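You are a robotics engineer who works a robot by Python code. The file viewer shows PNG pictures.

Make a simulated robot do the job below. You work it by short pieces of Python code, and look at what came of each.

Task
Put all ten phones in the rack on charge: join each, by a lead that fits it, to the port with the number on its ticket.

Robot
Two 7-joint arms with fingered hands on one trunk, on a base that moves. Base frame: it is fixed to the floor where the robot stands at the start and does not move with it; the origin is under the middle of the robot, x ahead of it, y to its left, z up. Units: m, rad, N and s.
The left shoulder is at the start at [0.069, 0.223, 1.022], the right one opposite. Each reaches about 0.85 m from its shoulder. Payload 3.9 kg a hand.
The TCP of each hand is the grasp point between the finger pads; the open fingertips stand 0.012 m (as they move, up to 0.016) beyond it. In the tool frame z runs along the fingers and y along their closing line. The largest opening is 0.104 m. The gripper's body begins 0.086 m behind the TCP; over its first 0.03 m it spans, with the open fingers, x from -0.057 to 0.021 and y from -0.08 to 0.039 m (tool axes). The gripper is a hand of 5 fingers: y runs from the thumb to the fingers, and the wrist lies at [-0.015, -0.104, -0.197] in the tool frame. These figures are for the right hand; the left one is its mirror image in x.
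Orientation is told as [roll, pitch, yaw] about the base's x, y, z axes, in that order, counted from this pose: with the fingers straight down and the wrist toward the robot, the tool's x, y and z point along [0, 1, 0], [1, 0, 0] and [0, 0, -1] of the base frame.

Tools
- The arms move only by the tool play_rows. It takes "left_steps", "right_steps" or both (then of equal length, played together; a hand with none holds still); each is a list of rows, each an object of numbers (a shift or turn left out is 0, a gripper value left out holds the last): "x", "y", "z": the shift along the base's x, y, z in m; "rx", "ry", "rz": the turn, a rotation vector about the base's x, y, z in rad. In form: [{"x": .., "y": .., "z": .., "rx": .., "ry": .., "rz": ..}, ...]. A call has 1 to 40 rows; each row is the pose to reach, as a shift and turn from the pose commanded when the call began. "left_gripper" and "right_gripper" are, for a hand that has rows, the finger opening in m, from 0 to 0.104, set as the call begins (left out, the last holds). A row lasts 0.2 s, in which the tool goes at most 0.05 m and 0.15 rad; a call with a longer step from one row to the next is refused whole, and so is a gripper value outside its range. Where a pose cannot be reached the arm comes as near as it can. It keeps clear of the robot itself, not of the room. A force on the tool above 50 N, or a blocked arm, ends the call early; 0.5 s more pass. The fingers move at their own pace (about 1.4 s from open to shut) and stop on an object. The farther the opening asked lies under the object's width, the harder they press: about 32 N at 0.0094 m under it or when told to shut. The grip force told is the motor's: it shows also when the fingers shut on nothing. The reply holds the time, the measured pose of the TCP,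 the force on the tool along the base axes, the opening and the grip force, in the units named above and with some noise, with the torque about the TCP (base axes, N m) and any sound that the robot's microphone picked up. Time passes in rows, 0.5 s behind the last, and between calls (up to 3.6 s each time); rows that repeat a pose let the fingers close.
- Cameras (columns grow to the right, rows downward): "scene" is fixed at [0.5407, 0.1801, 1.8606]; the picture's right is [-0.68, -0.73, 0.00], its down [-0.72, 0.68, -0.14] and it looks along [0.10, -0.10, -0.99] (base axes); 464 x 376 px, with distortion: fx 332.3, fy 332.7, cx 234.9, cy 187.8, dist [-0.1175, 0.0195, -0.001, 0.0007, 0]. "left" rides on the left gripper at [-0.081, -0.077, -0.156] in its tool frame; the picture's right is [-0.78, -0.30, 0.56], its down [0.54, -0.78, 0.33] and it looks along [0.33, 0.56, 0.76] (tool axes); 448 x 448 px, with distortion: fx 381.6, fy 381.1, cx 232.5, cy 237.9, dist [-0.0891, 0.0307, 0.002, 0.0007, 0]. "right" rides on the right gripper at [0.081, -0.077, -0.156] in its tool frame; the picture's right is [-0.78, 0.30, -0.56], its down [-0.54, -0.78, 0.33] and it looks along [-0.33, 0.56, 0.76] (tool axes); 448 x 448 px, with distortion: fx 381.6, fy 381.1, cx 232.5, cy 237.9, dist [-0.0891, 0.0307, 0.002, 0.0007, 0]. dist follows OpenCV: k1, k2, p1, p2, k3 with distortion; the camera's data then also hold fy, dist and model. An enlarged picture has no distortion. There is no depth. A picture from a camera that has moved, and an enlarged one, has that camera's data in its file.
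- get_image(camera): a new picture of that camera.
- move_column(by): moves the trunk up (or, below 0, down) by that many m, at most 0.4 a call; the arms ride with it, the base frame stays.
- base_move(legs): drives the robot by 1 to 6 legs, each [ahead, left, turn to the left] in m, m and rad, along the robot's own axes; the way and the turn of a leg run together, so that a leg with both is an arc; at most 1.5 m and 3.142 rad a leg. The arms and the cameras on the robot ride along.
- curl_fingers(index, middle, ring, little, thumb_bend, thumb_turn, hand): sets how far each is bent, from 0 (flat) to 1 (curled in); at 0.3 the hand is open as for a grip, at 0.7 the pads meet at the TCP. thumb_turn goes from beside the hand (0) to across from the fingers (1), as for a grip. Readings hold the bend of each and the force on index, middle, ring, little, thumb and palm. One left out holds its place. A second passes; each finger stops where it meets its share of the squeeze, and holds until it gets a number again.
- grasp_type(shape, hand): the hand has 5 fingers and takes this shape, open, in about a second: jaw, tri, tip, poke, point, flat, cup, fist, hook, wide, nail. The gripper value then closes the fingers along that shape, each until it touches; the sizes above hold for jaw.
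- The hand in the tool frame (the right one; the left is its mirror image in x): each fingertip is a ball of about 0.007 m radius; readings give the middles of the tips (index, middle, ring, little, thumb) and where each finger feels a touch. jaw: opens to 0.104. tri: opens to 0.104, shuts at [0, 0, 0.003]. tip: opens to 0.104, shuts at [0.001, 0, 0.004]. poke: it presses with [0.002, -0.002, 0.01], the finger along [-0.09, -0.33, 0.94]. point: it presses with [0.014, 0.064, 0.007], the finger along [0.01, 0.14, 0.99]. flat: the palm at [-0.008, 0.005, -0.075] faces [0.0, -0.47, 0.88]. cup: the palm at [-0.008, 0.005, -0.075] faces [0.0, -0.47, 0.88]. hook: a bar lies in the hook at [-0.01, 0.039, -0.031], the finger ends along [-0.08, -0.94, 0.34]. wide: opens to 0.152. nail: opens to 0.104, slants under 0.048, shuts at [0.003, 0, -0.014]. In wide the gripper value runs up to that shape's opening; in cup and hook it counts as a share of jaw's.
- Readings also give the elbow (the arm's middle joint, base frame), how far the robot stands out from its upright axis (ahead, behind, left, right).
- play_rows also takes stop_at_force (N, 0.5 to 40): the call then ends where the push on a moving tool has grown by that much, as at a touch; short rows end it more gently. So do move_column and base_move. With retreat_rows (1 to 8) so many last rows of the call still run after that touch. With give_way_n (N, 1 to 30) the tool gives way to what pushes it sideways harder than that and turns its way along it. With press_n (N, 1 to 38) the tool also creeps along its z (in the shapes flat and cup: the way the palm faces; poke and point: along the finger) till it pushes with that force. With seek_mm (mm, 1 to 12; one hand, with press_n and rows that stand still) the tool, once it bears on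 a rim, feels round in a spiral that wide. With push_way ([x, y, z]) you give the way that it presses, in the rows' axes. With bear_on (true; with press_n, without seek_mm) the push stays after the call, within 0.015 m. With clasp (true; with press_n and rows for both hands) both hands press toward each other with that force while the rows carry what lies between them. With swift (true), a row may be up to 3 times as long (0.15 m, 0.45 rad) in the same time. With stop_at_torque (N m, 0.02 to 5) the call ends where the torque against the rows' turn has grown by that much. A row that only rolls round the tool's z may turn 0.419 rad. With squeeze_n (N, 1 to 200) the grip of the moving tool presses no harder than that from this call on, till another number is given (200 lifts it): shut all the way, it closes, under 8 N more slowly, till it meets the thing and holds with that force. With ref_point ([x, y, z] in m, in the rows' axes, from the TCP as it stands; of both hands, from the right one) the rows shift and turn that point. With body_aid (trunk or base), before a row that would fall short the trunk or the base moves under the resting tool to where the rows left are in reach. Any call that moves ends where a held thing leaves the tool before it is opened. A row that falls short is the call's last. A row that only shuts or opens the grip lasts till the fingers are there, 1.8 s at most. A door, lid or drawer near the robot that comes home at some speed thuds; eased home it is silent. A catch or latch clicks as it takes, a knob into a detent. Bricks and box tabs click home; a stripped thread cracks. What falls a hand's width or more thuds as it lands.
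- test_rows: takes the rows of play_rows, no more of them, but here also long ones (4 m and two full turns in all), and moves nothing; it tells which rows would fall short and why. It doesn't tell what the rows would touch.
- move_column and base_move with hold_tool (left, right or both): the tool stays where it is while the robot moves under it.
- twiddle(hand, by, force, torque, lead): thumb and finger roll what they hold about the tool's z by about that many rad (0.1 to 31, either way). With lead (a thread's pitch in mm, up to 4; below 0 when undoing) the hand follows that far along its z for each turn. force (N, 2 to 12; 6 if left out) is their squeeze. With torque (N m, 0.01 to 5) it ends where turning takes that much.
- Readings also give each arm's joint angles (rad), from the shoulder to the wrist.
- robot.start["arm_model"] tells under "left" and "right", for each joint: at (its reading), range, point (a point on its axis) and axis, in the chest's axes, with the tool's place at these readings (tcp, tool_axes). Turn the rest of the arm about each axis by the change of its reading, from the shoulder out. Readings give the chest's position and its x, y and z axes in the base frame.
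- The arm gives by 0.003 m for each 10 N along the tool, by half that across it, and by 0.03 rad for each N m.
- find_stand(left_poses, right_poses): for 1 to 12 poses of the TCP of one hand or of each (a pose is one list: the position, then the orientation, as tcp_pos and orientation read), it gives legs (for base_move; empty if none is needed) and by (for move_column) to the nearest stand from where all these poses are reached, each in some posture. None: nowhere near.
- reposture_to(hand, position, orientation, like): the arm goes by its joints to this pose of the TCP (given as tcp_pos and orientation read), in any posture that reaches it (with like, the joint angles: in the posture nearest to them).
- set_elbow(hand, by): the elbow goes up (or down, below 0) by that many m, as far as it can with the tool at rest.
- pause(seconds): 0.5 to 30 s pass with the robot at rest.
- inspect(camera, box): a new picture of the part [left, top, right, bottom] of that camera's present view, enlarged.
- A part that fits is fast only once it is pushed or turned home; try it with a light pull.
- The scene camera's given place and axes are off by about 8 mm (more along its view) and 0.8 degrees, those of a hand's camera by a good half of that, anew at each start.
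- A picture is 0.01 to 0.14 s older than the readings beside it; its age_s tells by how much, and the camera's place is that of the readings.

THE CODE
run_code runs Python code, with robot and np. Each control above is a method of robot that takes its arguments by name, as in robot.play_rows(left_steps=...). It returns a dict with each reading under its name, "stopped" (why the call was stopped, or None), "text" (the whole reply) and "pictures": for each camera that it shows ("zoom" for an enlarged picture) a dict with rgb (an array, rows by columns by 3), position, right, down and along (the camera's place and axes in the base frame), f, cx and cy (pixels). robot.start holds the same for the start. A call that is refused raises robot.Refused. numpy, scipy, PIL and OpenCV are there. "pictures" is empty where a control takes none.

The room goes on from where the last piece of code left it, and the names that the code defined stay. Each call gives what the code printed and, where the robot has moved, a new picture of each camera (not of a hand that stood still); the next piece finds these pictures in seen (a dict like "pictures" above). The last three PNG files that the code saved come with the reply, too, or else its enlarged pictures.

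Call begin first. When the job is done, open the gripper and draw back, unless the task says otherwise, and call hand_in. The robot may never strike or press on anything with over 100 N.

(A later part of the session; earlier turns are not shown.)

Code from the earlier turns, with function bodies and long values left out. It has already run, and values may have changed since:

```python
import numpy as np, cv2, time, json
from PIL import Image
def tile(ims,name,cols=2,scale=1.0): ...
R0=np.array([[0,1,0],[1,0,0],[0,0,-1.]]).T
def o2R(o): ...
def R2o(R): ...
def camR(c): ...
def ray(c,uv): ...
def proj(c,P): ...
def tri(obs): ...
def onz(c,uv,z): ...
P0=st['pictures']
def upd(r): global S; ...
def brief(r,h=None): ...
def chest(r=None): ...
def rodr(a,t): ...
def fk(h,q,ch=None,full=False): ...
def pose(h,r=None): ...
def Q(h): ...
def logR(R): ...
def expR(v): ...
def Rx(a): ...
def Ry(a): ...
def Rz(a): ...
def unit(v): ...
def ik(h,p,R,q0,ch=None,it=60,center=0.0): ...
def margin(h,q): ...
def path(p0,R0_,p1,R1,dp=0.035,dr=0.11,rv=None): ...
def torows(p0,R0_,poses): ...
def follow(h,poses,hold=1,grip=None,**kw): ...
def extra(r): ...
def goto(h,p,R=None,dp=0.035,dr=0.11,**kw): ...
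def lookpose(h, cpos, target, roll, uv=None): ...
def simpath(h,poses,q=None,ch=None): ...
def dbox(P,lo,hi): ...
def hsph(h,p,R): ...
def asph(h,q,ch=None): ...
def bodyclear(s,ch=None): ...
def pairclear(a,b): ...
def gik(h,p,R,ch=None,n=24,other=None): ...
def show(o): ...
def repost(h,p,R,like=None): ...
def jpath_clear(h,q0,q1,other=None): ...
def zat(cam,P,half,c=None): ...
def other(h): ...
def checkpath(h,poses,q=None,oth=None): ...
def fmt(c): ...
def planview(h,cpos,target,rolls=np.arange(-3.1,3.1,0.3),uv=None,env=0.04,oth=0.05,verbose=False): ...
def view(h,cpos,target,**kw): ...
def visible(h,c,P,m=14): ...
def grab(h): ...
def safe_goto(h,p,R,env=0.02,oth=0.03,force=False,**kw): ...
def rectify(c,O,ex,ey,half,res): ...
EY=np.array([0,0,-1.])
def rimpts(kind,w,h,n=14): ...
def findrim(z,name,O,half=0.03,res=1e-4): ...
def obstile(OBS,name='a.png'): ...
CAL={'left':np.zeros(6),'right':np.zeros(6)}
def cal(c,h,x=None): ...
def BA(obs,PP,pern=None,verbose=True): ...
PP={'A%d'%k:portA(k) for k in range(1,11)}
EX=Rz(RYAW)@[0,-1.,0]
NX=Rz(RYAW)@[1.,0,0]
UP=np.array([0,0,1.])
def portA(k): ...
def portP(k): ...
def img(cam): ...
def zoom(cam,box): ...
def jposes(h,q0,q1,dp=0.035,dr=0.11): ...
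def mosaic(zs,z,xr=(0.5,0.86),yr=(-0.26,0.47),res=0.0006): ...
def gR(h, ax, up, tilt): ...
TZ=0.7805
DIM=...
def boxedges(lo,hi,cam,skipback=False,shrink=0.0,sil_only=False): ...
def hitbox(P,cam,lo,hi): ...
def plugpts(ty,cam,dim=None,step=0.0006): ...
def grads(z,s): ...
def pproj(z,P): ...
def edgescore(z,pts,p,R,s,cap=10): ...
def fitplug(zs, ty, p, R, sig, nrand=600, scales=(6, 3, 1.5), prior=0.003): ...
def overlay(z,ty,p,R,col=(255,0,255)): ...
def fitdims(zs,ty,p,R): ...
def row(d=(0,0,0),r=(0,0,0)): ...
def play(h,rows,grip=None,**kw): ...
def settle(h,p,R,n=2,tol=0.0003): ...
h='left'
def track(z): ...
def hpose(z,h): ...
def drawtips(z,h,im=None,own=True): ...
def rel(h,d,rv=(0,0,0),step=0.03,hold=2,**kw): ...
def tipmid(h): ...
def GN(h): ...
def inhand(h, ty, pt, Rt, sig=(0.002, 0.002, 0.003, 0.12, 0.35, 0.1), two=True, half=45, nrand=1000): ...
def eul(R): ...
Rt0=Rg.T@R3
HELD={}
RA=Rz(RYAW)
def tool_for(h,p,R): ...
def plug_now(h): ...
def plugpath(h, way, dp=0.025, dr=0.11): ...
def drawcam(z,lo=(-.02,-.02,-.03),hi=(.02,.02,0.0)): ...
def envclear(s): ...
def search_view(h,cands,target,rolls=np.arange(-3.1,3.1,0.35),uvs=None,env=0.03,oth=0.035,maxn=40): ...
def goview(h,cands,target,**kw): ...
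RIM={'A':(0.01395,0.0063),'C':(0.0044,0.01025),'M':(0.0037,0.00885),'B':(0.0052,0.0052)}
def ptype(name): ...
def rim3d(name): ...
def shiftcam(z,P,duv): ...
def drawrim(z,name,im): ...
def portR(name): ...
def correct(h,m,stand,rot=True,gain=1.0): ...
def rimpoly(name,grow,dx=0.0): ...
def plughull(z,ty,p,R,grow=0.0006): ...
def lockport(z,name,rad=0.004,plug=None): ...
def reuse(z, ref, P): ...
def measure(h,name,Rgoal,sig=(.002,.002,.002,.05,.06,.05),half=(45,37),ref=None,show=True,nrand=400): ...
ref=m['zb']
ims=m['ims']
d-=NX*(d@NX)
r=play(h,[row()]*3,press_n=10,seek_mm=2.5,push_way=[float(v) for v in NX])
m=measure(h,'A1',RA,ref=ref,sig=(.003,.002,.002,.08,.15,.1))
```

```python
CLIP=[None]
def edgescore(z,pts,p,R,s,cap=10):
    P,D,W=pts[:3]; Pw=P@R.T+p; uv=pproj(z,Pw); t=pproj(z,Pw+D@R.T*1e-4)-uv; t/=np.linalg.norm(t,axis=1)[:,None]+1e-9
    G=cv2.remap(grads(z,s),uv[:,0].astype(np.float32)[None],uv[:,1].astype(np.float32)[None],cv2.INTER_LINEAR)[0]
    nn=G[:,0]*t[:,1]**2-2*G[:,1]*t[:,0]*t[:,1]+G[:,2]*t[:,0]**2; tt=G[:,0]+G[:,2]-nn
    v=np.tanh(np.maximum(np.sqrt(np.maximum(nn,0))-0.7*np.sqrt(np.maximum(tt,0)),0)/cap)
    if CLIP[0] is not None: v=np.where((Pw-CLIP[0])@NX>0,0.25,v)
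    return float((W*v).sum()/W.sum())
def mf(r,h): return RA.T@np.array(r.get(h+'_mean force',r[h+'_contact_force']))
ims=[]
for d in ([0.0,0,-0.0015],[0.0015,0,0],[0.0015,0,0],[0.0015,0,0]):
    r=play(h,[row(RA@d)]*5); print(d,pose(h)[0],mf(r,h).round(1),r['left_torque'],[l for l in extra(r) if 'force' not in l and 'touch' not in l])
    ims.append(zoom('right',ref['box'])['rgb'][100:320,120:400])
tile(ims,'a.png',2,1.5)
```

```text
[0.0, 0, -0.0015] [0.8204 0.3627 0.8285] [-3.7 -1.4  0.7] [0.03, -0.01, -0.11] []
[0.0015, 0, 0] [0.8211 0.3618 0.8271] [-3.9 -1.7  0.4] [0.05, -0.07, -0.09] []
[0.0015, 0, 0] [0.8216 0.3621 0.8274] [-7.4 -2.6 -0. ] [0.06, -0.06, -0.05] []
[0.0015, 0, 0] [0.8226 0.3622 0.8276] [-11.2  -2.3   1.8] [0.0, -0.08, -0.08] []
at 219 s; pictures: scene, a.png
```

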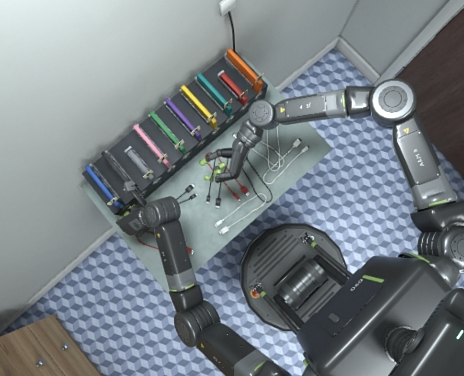

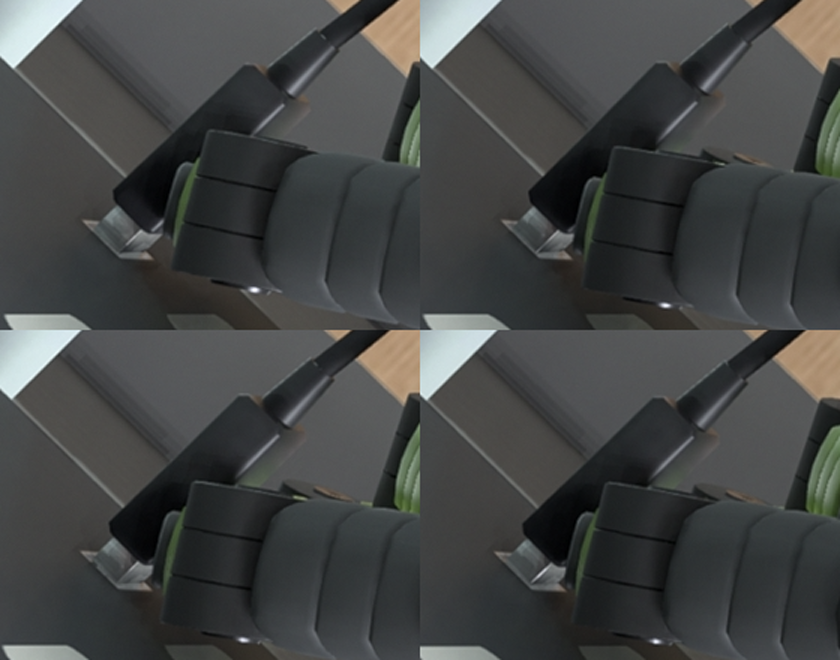

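```python
print(S['text'].split('right_tcp_pos')[0])
CLIP[0]=PP['A1']
m=measure(h,'A1',RA,ref=ref,sig=(.005,.002,.003,.1,.15,.1),half=(55,37),nrand=1500); print(Rt0.T@(m['pt']-GN(h))*1e3,eul(Rt0.T@m['Rt']))
tile([m['za'],m['zb']]+m['ims'],'a.png')
```

```text
time_s: 219.1
left_tcp_pos: [0.8226, 0.3622, 0.8276]
left_orientation: [-0.485, 0.077, 1.562]
left_contact_force: [-12.0, -1.7, 2.1]
left_mean force: [-11.26, -1.91, 1.83]
left_torque: [0.0, -0.08, -0.08]
left_finger_gap: 0.0074
left_grip_force: 19.2
left_shape: nail
left_bend: [0.74, 1.0, 1.0, 1.0, 0.5, 1.0]
left_finger forces: [18.0, 0.1, 0.0, 0.0, 20.7, 0.1]
left_fingertips: [[-0.0038, 0.0098, -0.0123], [0.008, -0.0019, -0.0588], [0.0255, -0.0037, -0.0647], [0.0371, -0.0049, -0.0715], [-0.0035, -0.0145, -0.0146]]
left_touch: [[-0.0006, 0.0061, -0.0066], -, -, -, [-0.0011, -0.0099, -0.0058]]
left_joint angles: [0.773, 0.295, -0.661, 1.26, -0.08, -1.627, 2.159]
left_elbow: [0.4452, 0.4074, 0.967]

lock 0.18 0.77 [0. 0. 0.] [-0.7 -0.1  0.4] fit 0.35 tip-port mm [ 4.85 -0.19  0.78] ang deg [ 7.3  1.1 -1.8]
[11.4454 -2.0585 -9.5503] [11.8  0.5 -1.9]
at 219 s; pictures: a.png
```

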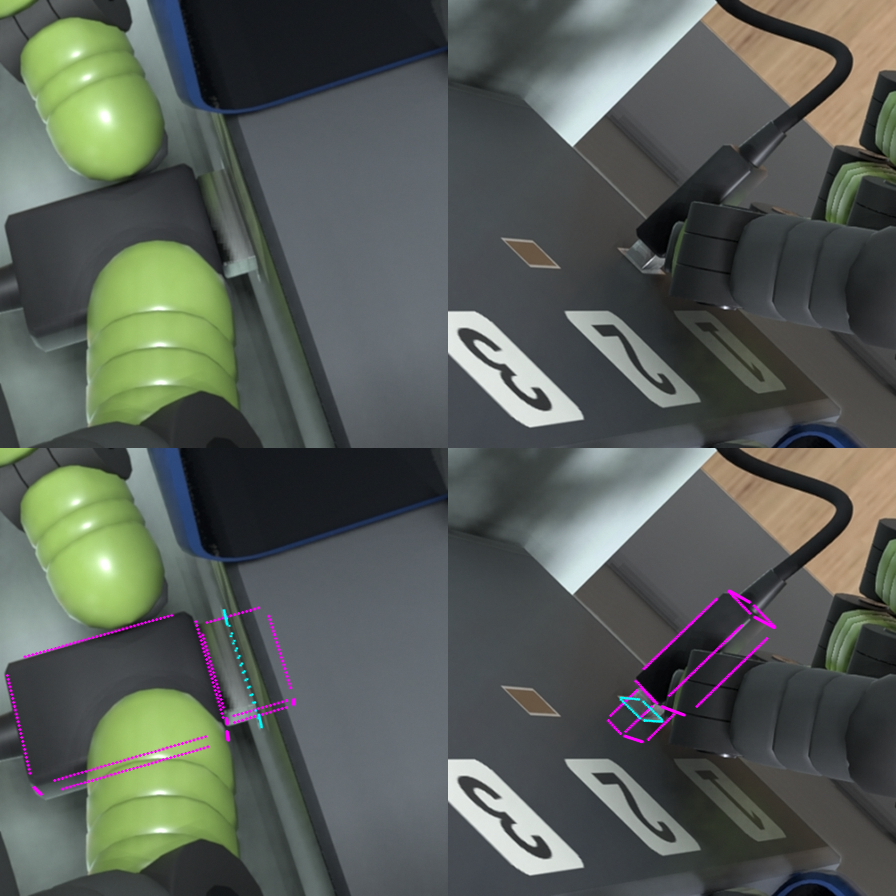

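```python
r=play(h,[row(-0.0035*NX)]*4); print(mf(r,h))
r=play(h,[row()]*5,grip=0.022); print(mf(r,h),extra(r),r['left_fingertips'])
za=zat(h,PP['A1']-0.012*NX,55); zb,sb,db=reuse(zoom('right',ref['box']),ref,PP['A1']+[0,0,0.02])
p,R,sc=fitplug([za,zb],'A',m['p'],RA,(.004,.002,.002,.1,.2,.1),nrand=1500); print(RA.T@(p-PP['A1'])*1e3,eul(RA.T@R),sc)
tile([za,zb,overlay(za,'A',p,R),overlay(zb,'A',p,R)],'a.png')
```

```text
[-7.2899 -2.3408  0.76  ]
[ 0.1765 -0.2045 -0.01  ] ['left_mean force: [0.17, -0.21, -0.01]', 'right_mean force: [-0.1, 0.13, -0.01]'] [[-0.002, 0.019, -0.0127], [0.0086, -0.0042, -0.0469], [0.0254, -0.0069, -0.0544], [0.0359, -0.0084, -0.0613], [-0.0025, -0.0192, -0.0144]]
[-4.2074  0.2631  0.0549] [1.4 2.4 3.3] 0.3474252697820161
at 223 s; pictures: scene, left, a.png
```

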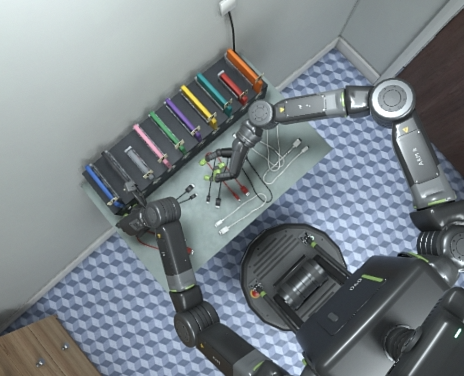

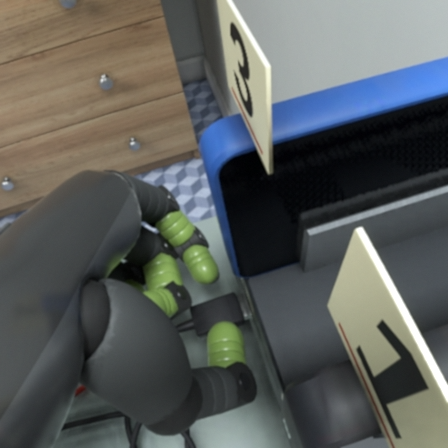

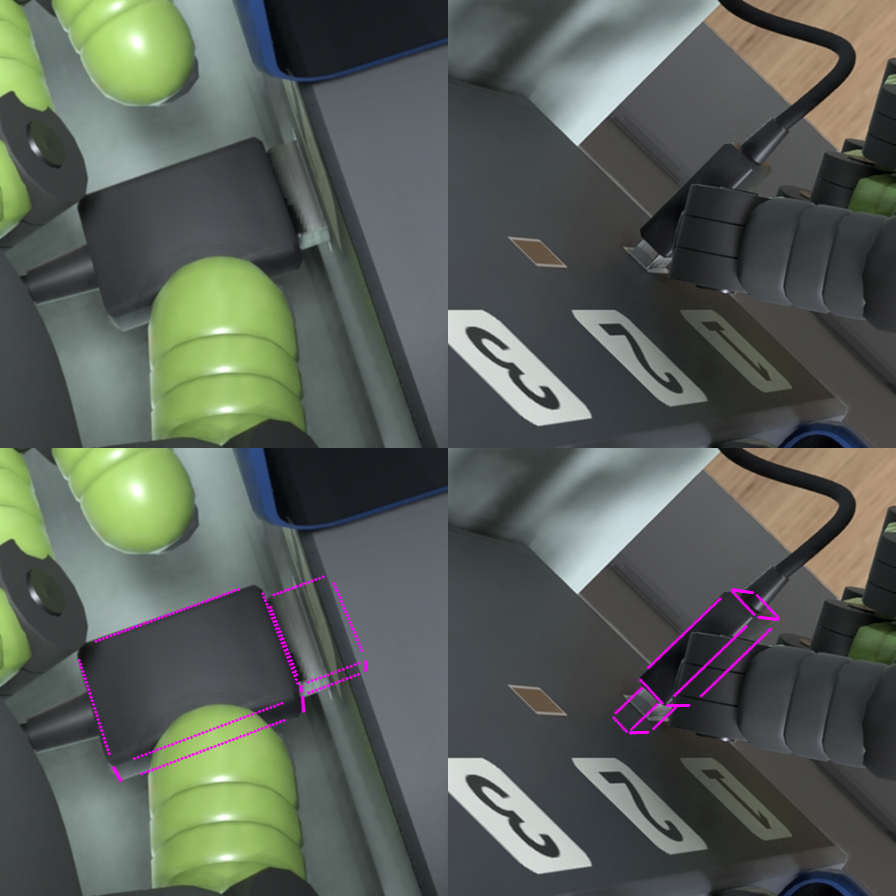

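```python
ph,Rh=hpose(za,h); print('balls rel plug',R.T@(ph+Rh@tipmid(h)-p)*1e3)
d=RA.T@(p-0.017*R[:,0]-(ph+Rh@tipmid(h))); print(d)
r=rel(h,RA@[d[0],d[1]*0.7,-0.0055],step=0.003,hold=3); print(mf(r,h))
ims=[zat(h,PP['A1']-0.012*NX,55),zoom('right',ref['box'])]
r=play(h,[row()]*6,grip=0.0,squeeze_n=20); print(mf(r,h),r['left_finger_gap'],extra(r)[1],r['left_fingertips'][0],r['left_fingertips'][4])
ims+=[zat(h,PP['A1']-0.012*NX,55),zoom('right',ref['box'])]
tile(ims,'a.png')
```

```text
balls rel plug [-11.559    3.657    8.5049]
[-0.0056 -0.0038 -0.0084]
[-0.0225  0.0793  0.02  ]
[0.3058 0.1397 0.42  ] 0.01 left_touch: [[0.0011, 0.0065, -0.0083], -, -, -, [0.0, -0.0086, -0.0117]] [-0.0037, 0.0127, -0.0123] [-0.0023, -0.0133, -0.0148]
at 226 s; pictures: scene, left, a.png
```

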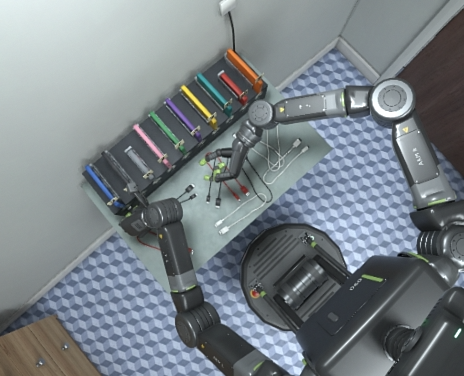

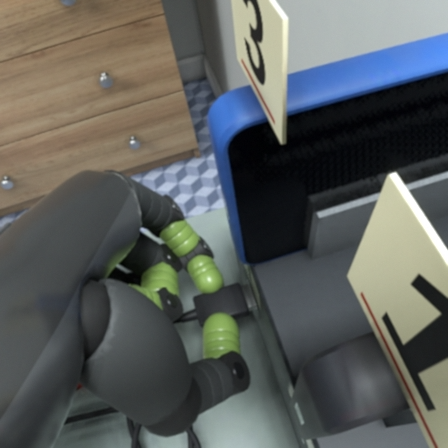

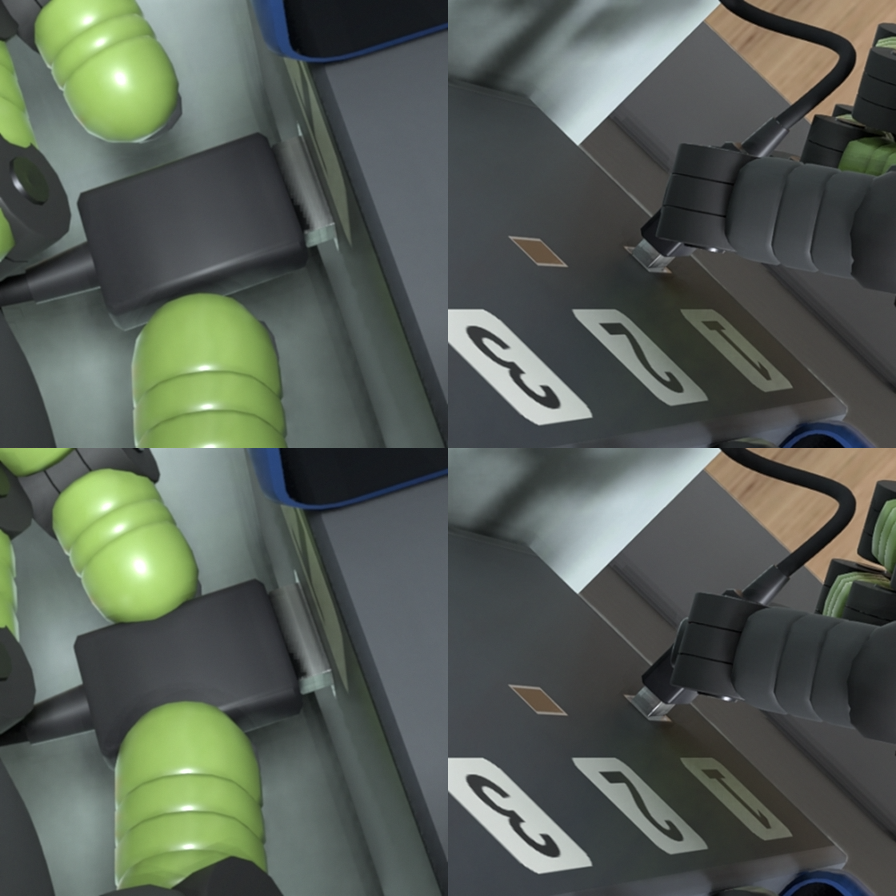

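```python
ims=[];imb=[]
for F_ in (8,13,18):
    r=play(h,[row()]*10,press_n=F_,push_way=[float(v) for v in NX]); print(F_,pose(h)[0],mf(r,h).round(1),r['left_finger_gap'],[l for l in extra(r) if 'force' not in l])
    ims.append(zat(h,PP['A1']-0.012*NX,55)); imb.append(cv2.resize(zoom('right',ref['box'])['rgb'][100:324,120:344],(448,448),interpolation=cv2.INTER_CUBIC))
tile(ims+imb,'a.png',3)
```

```text
8 [0.8192 0.3604 0.8202] [-7.8 -0.3  1.3] 0.0102 ['left_touch: [[0.0008, 0.0067, -0.0079], -, -, -, [0.0001, -0.0094, -0.0116]]']
13 [0.821  0.3602 0.8215] [-10.6  -0.2   0.4] 0.0102 ['left_touch: [[-0.0043, 0.0078, -0.0092], -, -, -, [-0.0025, -0.0077, -0.013]]']
18 [0.8248 0.3595 0.8199] [-13.4  -0.7   0.1] 0.0106 ['left_touch: [[-0.0048, 0.007, -0.0101], -, -, -, [-0.0018, -0.0093, -0.0125]]', 'heard: snap']
at 233 s; pictures: scene, left, a.png
```

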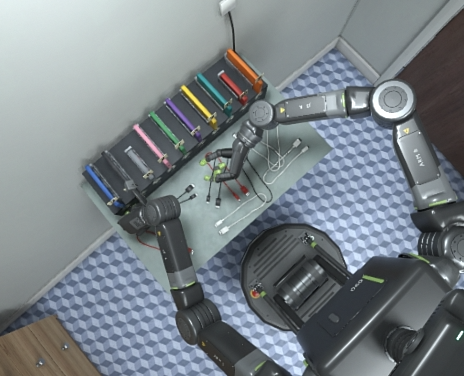

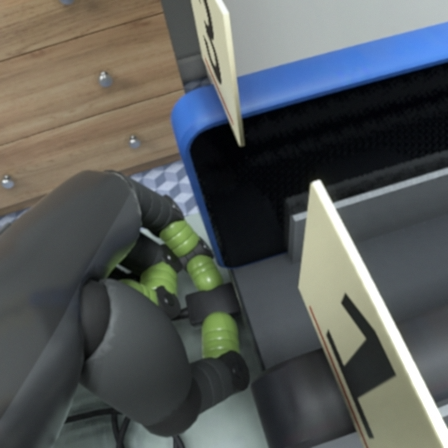

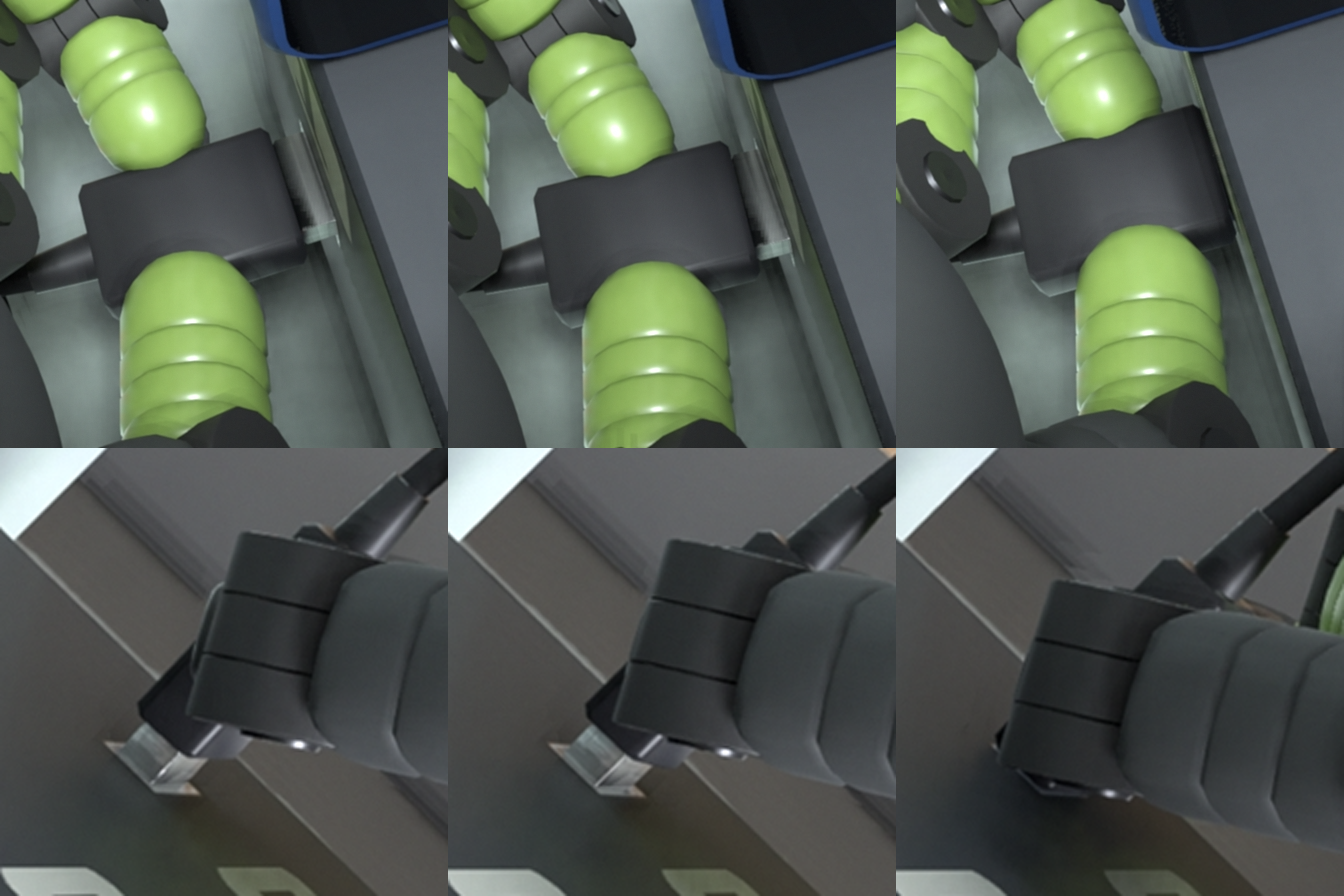

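```python
r=play(h,[row()]*5,press_n=16,push_way=[float(v) for v in NX]); print(mf(r,h).round(1),[l for l in extra(r) if 'force' not in l and 'touch' not in l])
for k in range(8):
    r=play(h,[row(-0.0015*NX)]*4); f=mf(r,h); print(k,pose(h)[0],f.round(1),[l for l in extra(r) if 'force' not in l and 'touch' not in l])
    if f[0]>1.5: break
r=play(h,[row()]*5,grip=0.028); print(mf(r,h).round(1))
r=rel(h,-0.012*NX+[0,0,0.022],step=0.006)
za=zat(h,PP['A1']-0.012*NX,55); zb,sb,db=reuse(zoom('right',ref['box']),ref,PP['A1']+[0,0,0.02])
p,R,sc=fitplug([za,zb],'A',PP['A1'],RA,(.003,.002,.002,.1,.1,.1),nrand=800); print(RA.T@(p-PP['A1'])*1e3,eul(RA.T@R),sc)
tile([za,zb],'a.png')
```

```text
[-15.8  -1.3  -0. ] []
0 [0.8266 0.361  0.8189] [-14.5  -0.1   0.1] []
1 [0.8264 0.3609 0.8192] [-9.4 -0.7 -0.2] []
2 [0.8263 0.3608 0.8193] [-6.6  0.   0.1] []
3 [0.8261 0.3606 0.8194] [-2.5  1.4  0.4] []
4 [0.8251 0.3589 0.8203] [-2.   1.   0.3] []
5 [0.8242 0.3592 0.8218] [-0.9  0.6 -0.3] []
6 [0.8247 0.3598 0.8225] [ 4.7  1.9 -1.7] []
[ 0.3  0.1 -0.4]
[-0.0235  1.256  -0.1759] [-0.8  1.9 -3.1] 0.42026742834423425
at 246 s; pictures: scene, left, a.png
```

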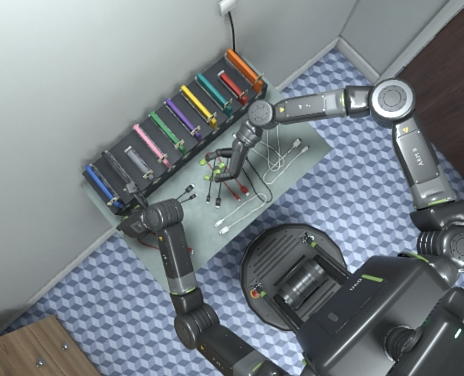

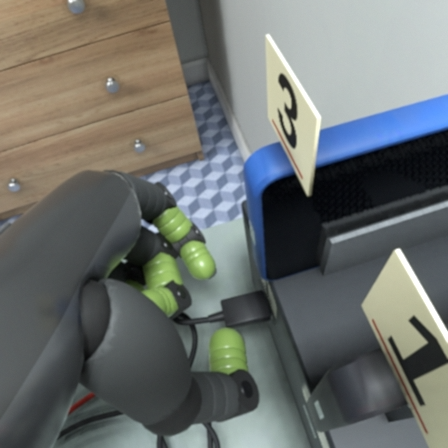

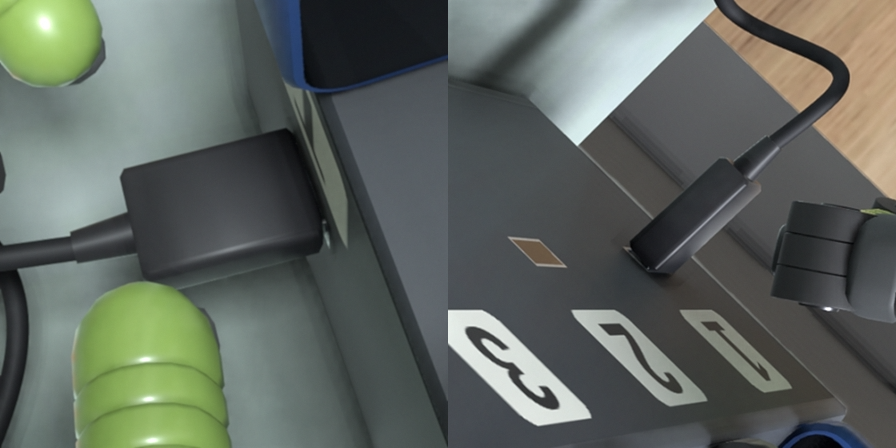

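```python
CLIP[0]=None; HELD.pop(h,None)
rel(h,-0.06*NX+[0,0,0.08])
PARK={'left':(np.array([0.58,0.50,1.02]),Rz(0.2)@R0),'right':(np.array([0.56,-0.30,1.02]),Rz(-0.2)@R0)}
safe_goto('right',pose('right')[0]+[-0.05,-0.1,0.08],pose('right')[1])
print(safe_goto('right',*PARK['right']) is not None, safe_goto('left',*PARK['left']) is not None, Q('left'),Q('right'))
# scene camera calibration from the first zooms
CAL.pop('scene',None)
zs=[zoom('scene',b) for b in ([100,160,180,225],[150,115,230,180],[205,70,285,135])]
obs=[]
for z in zs:
    for k in range(2,11):
        u=proj(z,portA(k))
        if 30<u[0]<434 and 30<u[1]<350:
            z2,s,d=lockport(z,'A%d'%k,rad=0.02); print(k,round(s,2),(d*1e3).round(1)); obs.append((z,portA(k),proj(z2,portA(k)),s))
tile(zs,'a.png',3)
```

```text
UNSAFE left err 0.0048 m 0.05 env 0.085 arm 0.120 body 0.026 oth 0.357 n 14 q [ 1.25 -0.35  1.15  2.24 -0.78 -1.93 -1.32]
True False [ 0.723  0.407 -0.597  1.745 -0.04  -2.002  2.086] [ 2.264  1.721 -2.072  2.313 -2.005  1.302 -2.304]
2 0.59 [ 4.5 -7.3  1.2]
3 0.64 [ 4.6 -6.5  1.1]
4 0.59 [ 4.4 -5.9  1. ]
4 0.58 [ 4.3 -6.   1. ]
5 0.58 [ 4.4 -5.3  1. ]
6 0.55 [ 4.6 -5.6  1. ]
7 0.55 [ 4.7 -5.7  1. ]
8 0.6 [ 4.5 -5.4  1. ]
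9 0.63 [ 4.2 -5.4  1. ]
10 0.55 [ 4.  -5.5  0.9]
at 257 s; pictures: scene, right, left, a.png
```

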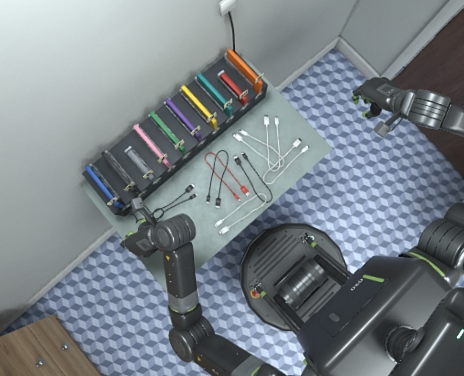

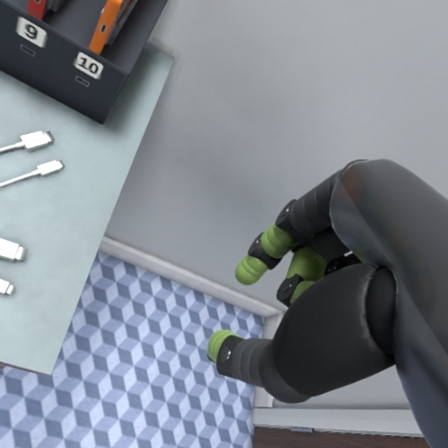

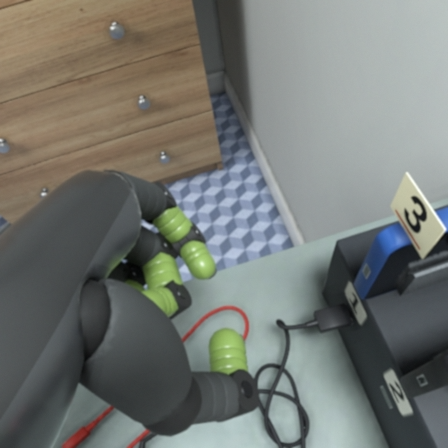

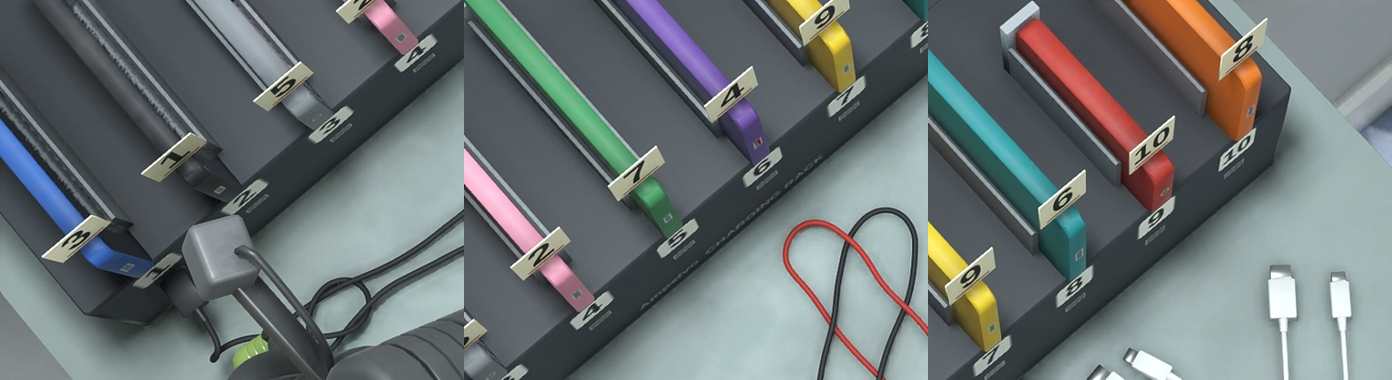

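```python
CAL['scene']=np.r_[camR(P0['scene']).T@np.array([0.0044,-0.0058,0.001]),0,0,0]
def tested(h,ps):
    p0,R0_=pose(h); n=0
    while n<min(40,len(ps)) and np.linalg.norm(logR(ps[n][1]@R0_.T))<2.8: n+=1
    t=robot.test_rows(**{h+'_steps':torows(p0,R0_,ps[:n])})['text']
    return 'every row is in reach' in t,t
def pathclear(h,ps,env,oth,c=None):
    c=c or checkpath(h,ps)
    s0=asph(h,Q(h)); e0=envclear(s0); o0=pairclear(s0,asph(other(h),Q(other(h)))); e1=envclear(hsph(h,*ps[-1]))
    return c['err']<0.002 and c['env']>=min(env,e0-0.002,e1-0.002) and c['oth']>=min(oth,o0-0.002) and c['body']>0.01 and c['envarm']>0.035
def plan_move(h,p,R,env=0.03,oth=0.03,verbose=False):
    p=np.array(p,float); p0,R0_=pose(h); q0=Q(h); cands=[]
    rv=logR(R@R0_.T); a=np.linalg.norm(rv); rvs=[rv]+([rv*(a-2*np.pi)/a] if a>1.8 else [])
    for rv in rvs:
        cands.append(path(p0,R0_,p,R,rv=rv))
        for zz in (0.92,1.0):
            a1=np.r_[min(p0[0],0.72),p0[1],max(p0[2],zz)]; a2=np.r_[min(p[0],0.72),p[1],max(p[2],zz)]
            cands.append(path(p0,R0_,a1,expR(rv*0.15)@R0_,rv=rv*0.15)+path(a1,expR(rv*0.15)@R0_,a2,expR(rv*0.9)@R0_,rv=rv*0.75)+path(a2,expR(rv*0.9)@R0_,p,R,rv=rv*0.1))
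    for ps in cands:
        c=checkpath(h,ps)
        if verbose: print(fmt(c))
        if pathclear(h,ps,env,oth,c) and c['m']>=min(0.08,margin(h,q0)) and margin(h,c['q'])>0.12 and tested(h,ps)[0]: return ps,c
    for up in (0,0.08,0.16):
        pu=p+[0,0,up]
        for o in sorted(gik(h,pu,R,n=14,other=asph(other(h),Q(other(h)))),key=lambda o:np.abs(o['q']-q0).sum()-4*min(o['m'],0.4)):
            if o['q'][5]*q0[5]<0 and min(abs(q0[5]),abs(o['q'][5]))>0.5: continue
            if np.abs(o['q']-q0)[:3].max()>2.2: continue
            ps=jposes(h,q0,o['q'])+(path(pu,R,p,R) if up else [(p,R)]); c=checkpath(h,ps)
            if verbose: print('j',fmt(c))
            if pathclear(h,ps,env,oth,c) and tested(h,ps)[0]: return ps,c
    return None,None
def moveto(h,p,R,env=0.03,oth=0.03,hold=2,verbose=False,**kw):
    ps,c=plan_move(h,p,R,env,oth,verbose)
    if ps is None: print('NO PATH',h); return None
    r=follow(h,ps,hold=hold,**kw)
    ok=np.linalg.norm(pose(h)[0]-p)<0.008 and not r['stopped']
    if not ok: print('did not arrive',h,Q(h))
    return r if ok else None
def overview(name='a.png',z=0.785):
    sc=img('scene'); zs=[zoom('scene',b) for b in ([105,185,215,295],[155,135,265,245],[210,85,330,205])]
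    im=mosaic([sc]+zs,z,xr=(0.5,0.86),yr=(-0.26,0.47))
    Image.fromarray(im).save(name); return im,zs
def ov(u,v): return np.array([0.86-v*0.0006,0.47-u*0.0006,0.7845])
print(moveto('left',*PARK['left'],verbose=True) is not None,Q('left'))
im,OZ=overview()
```

```text
err 0.0048 m 0.05 env 0.085 arm 0.120 body 0.026 oth 0.357 n 14 q [ 1.25 -0.35  1.15  2.24 -0.78 -1.93 -1.32]
err 0.0024 m 0.05 env 0.090 arm 0.122 body 0.013 oth 0.357 n 14 q [ 1.25 -0.35  1.15  2.24 -0.79 -1.93 -1.32]
err 0.0024 m 0.05 env 0.086 arm 0.116 body 0.046 oth 0.357 n 15 q [ 1.25 -0.35  1.15  2.24 -0.79 -1.93 -1.32]
j err 0.0001 m 0.10 env 0.084 arm 0.117 body 0.208 oth 0.469 n 15 q [ 0.52  1.75 -0.5   2.24  1.19 -1.04  0.94]
True [-0.185  1.395  0.422  2.248  1.094 -1.393  0.805]
at 261 s; pictures: scene, left, a.png
```

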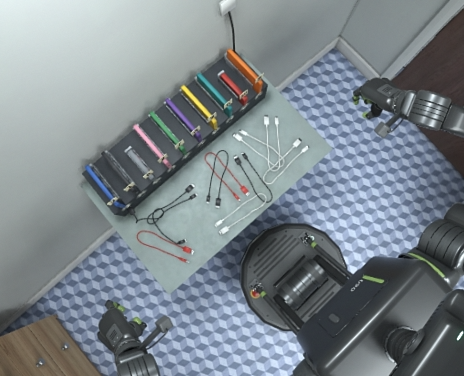

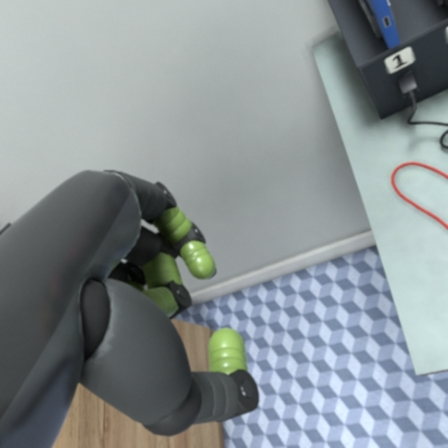

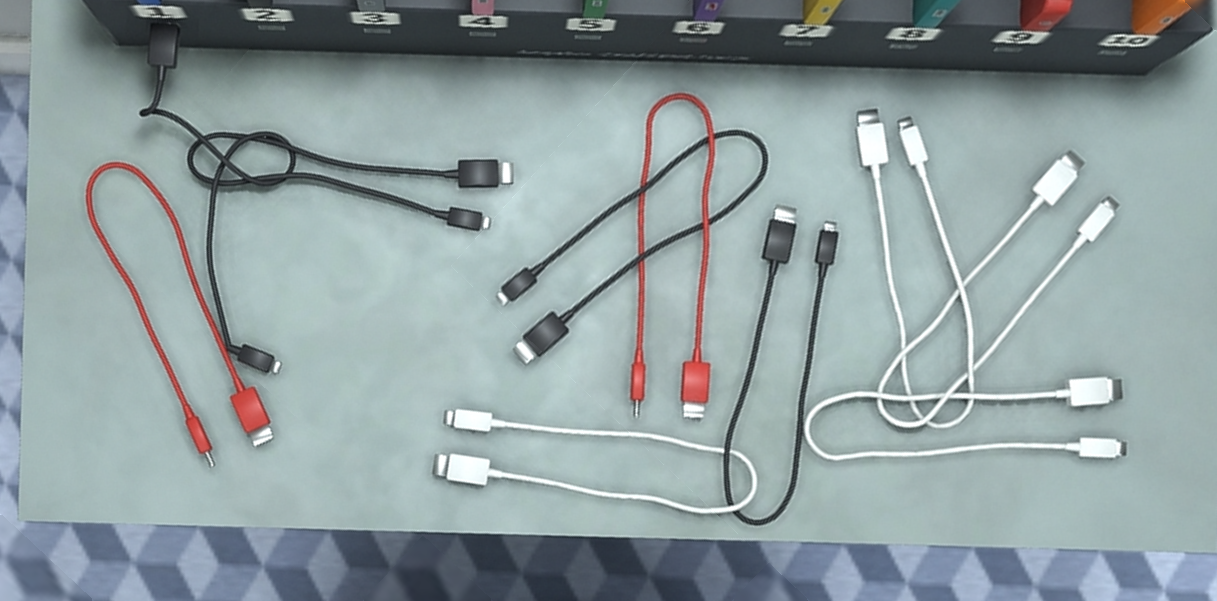

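```python
def top(P,half=0.05,res=0.00022,cam='scene',hp=32,z=0.785):
    c=zat(cam,P,hp); return rectify(c,[P[0],P[1],z],[0,-1.,0],[-1.,0,0],half,res)
tile([top(ov(*uv)) for uv in ((240,160),(680,190),(745,480),(930,370))],'a.png',2)
```

```text
at 261 s; pictures: a.png
```

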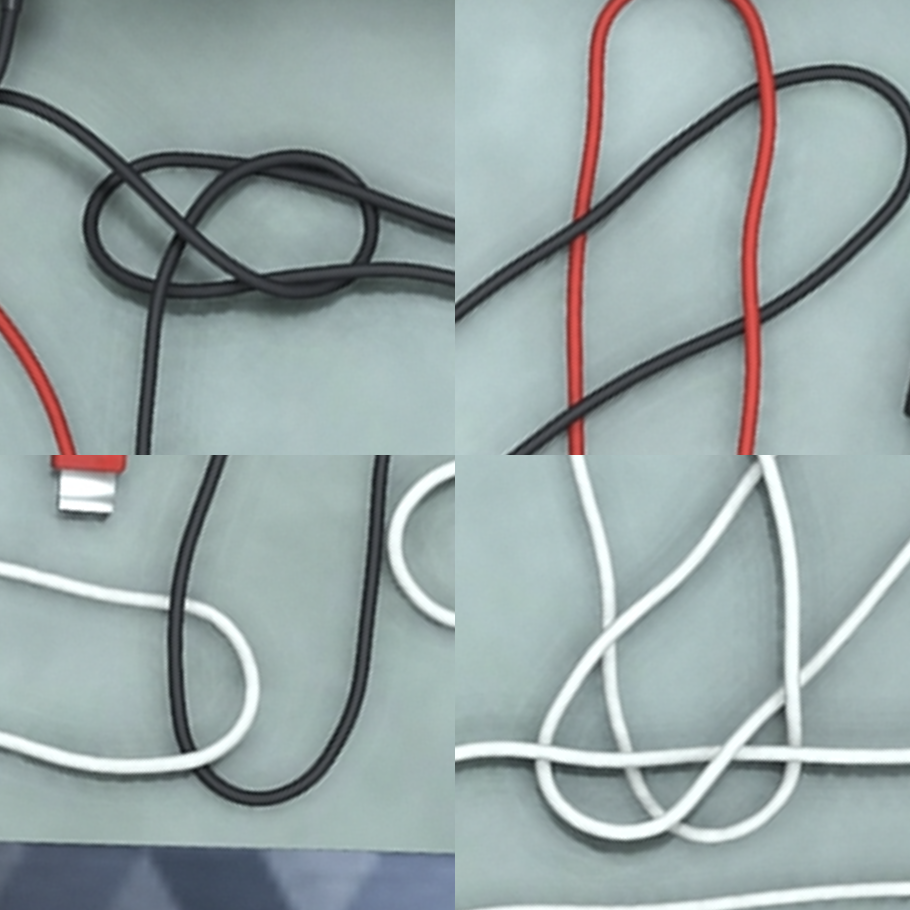

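```python
for hh in ('left','right'):
    for q in ([-0.35,0.45,0,2.25,0,-1.2,0.0],[-0.4,0.5,0.3,2.25,0,-1.2,0.0],[-0.2,0.6,0.0,2.3,0.3,-1.4,0.5]):
        p,R=fk(hh,q); s=asph(hh,np.array(q)); print(hh,p,R2o(R),envclear(s),bodyclear(s),s[:,0].max(),s[:,1].min(),s[:,1].max())
def loc_scene(ty,uvb,uvt,hp=32):
    a,b=ov(*uvb),ov(*uvt); ax=unit(b-a); R=Rz(np.arctan2(ax[1],ax[0])); p=a+ax*DIM[ty][0]/2; p[2]=TZ+DIM[ty][2]/2
    z=zat('scene',p-0.008*ax,hp); p,R,sc=fitplug([z],ty,p,R,[.003,.003,0,0,0,.12],scales=(4,2,1.2))
    u=np.round(proj(z,p-0.008*ax)).astype(int); im=cv2.getRectSubPix(overlay(z,ty,p,R),(200,200),(float(u[0]),float(u[1])))
    print(ty,p,'psi %.0f'%np.degrees(np.arctan2(R[1,0],R[0,0])),'fit %.2f'%sc); return p,R,im
W4=loc_scene('A',(1090,391),(1122,390))
def chest_at(bx,by,th=0):
    cp,cR=chest(); x,y,t=S['robot x, y, heading']; Rr=Rz(th-t)
    return Rr@(cp-[x,y,0])+[bx,by,0],Rr@cR
for by in (-0.02,-0.15,-0.3):
    g=gik('left',W4[0]+[0,0.013,0],gR('left',W4[1][:,0],UP,0.58),chest_at(0.2,by),n=12); print(by)
    for o in g[:2]: show(o)
    g=gik('left',np.array([0.62,-0.09,1.2]),gR('left',W4[1][:,0],UP,0.58),chest_at(0.2,by),n=12)
    for o in g[:2]: show(o)
for P in ([0.6,0.25,1.2],[0.65,0.25,1.1],[0.7,0.25,1.0]):
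  for psi in (-1.57,-0.8,0):
    g=gik('left',np.array(P),gR('left',Rz(psi)[:,0],UP,0.58),chest_at(0.2,-0.02),n=8); print(P,psi)
    for o in g[:1]: show(o)
```

```text
left [0.5294 0.4351 0.7771] [ 0.4179  0.0087 -0.1734] 0.0006234502766735497 0.11729402282782579 0.5710420788536078 0.3060675274585577 0.4639395434960291
left [0.5231 0.5635 0.8314] [ 0.5725 -0.0698  0.0484] 0.10408985184065564 0.18225257592218738 0.5670461065814821 0.37790689783065107 0.5680149058337298
left [0.5479 0.4029 0.8213] [0.0227 0.0074 0.1251] 0.04676305418719163 0.15333279361801525 0.5932932545463485 0.3037245570707566 0.5063257204156065
right [ 0.5286 -0.2391  0.776 ] [-0.4151  0.0084  0.1708] -0.0005143142964288902 0.1185621159837469 0.5702586383664174 -0.2671662669936633 -0.11007570366777059
right [ 0.5219 -0.3677  0.8298] [-0.5697 -0.0695 -0.0513] 0.1116058596685124 0.18469595889265897 0.5658996643149834 -0.37233724832197534 -0.18178096360121268
right [ 0.5472 -0.207   0.8203] [-0.0199  0.0078 -0.1277] 0.04573242134020384 0.15568589254338477 0.5925514873008358 -0.3097351054055758 -0.1081054565748335
A [ 0.6257 -0.1941  0.7845] psi -86 fit 0.62
-0.02
   q [ 0.77  0.14 -1.42  1.58  0.09 -1.03  1.82] m 0.54 env 0.115 body 0.109 oth 1.000 el [0.44 0.23 0.95]
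   q [ 0.45  0.01 -1.02  1.58 -0.04 -1.04  1.39] m 0.42 env 0.104 body 0.032 oth 1.000 el [0.36 0.19 0.9 ]
   q [ 2.11  0.45 -1.57  1.98 -1.79  1.15 -1.19] m 0.54 env 0.419 body 0.113 oth 1.000 el [0.48 0.32 1.34]
   q [ 1.77  0.39 -1.19  1.98  1.17 -1.48  1.84] m 0.53 env 0.362 body 0.118 oth 1.000 el [0.52 0.31 1.25]
-0.15
   q [ 0.61  0.48 -1.2   1.84  0.16 -0.95  1.61] m 0.67 env 0.114 body 0.121 oth 1.000 el [0.38 0.21 0.94]
   q [ 0.19  0.18 -0.64  1.84  0.14 -1.03  0.97] m 0.58 env 0.105 body 0.043 oth 1.000 el [0.28 0.12 0.87]
   q [ 1.93  0.85 -1.35  2.13  1.42 -1.24  1.65] m 0.38 env 0.428 body 0.134 oth 1.000 el [0.43 0.3  1.27]
   q [ 1.65  0.77 -1.02  2.13 -1.82  1.45 -1.53] m 0.38 env 0.377 body 0.134 oth 1.000 el [0.46 0.29 1.21]
-0.3
   q [ 0.12  0.58 -0.48  1.94  0.53 -0.88  0.87] m 0.58 env 0.114 body 0.143 oth 1.000 el [0.26 0.09 0.91]
   q [ 0.9   0.94 -1.57  1.94  0.2  -0.59  1.88] m 0.57 env 0.137 body 0.185 oth 1.000 el [0.37 0.17 1.06]
   q [ 1.4   1.16 -0.72  2.08  1.55 -1.4   1.17] m 0.43 env 0.367 body 0.209 oth 1.000 el [0.36 0.22 1.18]
   q [ 2.1   1.28 -1.55  2.08  1.7  -1.12  1.15] m 0.43 env 0.443 body 0.209 oth 1.000 el [0.31 0.23 1.25]
[0.6, 0.25, 1.2] -1.57
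   q [ 1.42  1.38 -0.79  2.03  1.78 -1.29  0.89] m 0.49 env 0.261 body 0.238 oth 1.000 el [0.29 0.52 1.19]
[0.6, 0.25, 1.2] -0.8
   q [-0.34  1.9   0.93  2.32  1.4  -1.37  1.99] m 0.19 env 0.349 body 0.158 oth 1.000 el [0.27 0.51 1.3 ]
[0.6, 0.25, 1.2] 0
   q [-0.41  2.43  0.89  2.22  1.6  -1.73  2.91] m 0.09 env 0.471 body 0.104 oth 1.000 el [0.33 0.4  1.42]
[0.65, 0.25, 1.1] -1.57
   q [ 0.82  1.23 -0.42  1.99  1.53 -1.2   0.8 ] m 0.53 env 0.231 body 0.276 oth 1.000 el [0.31 0.51 1.12]
[0.65, 0.25, 1.1] -0.8
   q [-0.53  1.98  0.67  2.31  1.05 -1.1   2.2 ] m 0.20 env 0.359 body 0.184 oth 1.000 el [0.3 0.5 1.3]
[0.65, 0.25, 1.1] 0
[0.7, 0.25, 1.0] -1.57
   q [ 0.6   0.97 -0.32  1.82  1.31 -1.16  0.62] m 0.69 env 0.238 body 0.286 oth 1.000 el [0.33 0.47 1.04]
[0.7, 0.25, 1.0] -0.8
   q [ 0.68  0.98 -0.57  2.15  0.58 -1.45  1.74] m 0.36 env 0.241 body 0.222 oth 1.000 el [0.34 0.47 1.05]
[0.7, 0.25, 1.0] 0
   q [ 1.96  0.7  -2.13  2.02 -2.13  1.68 -0.06] m 0.32 env 0.296 body 0.210 oth 1.000 el [0.46 0.4  1.27]
at 261 s; pictures: 523_zoom.png
```

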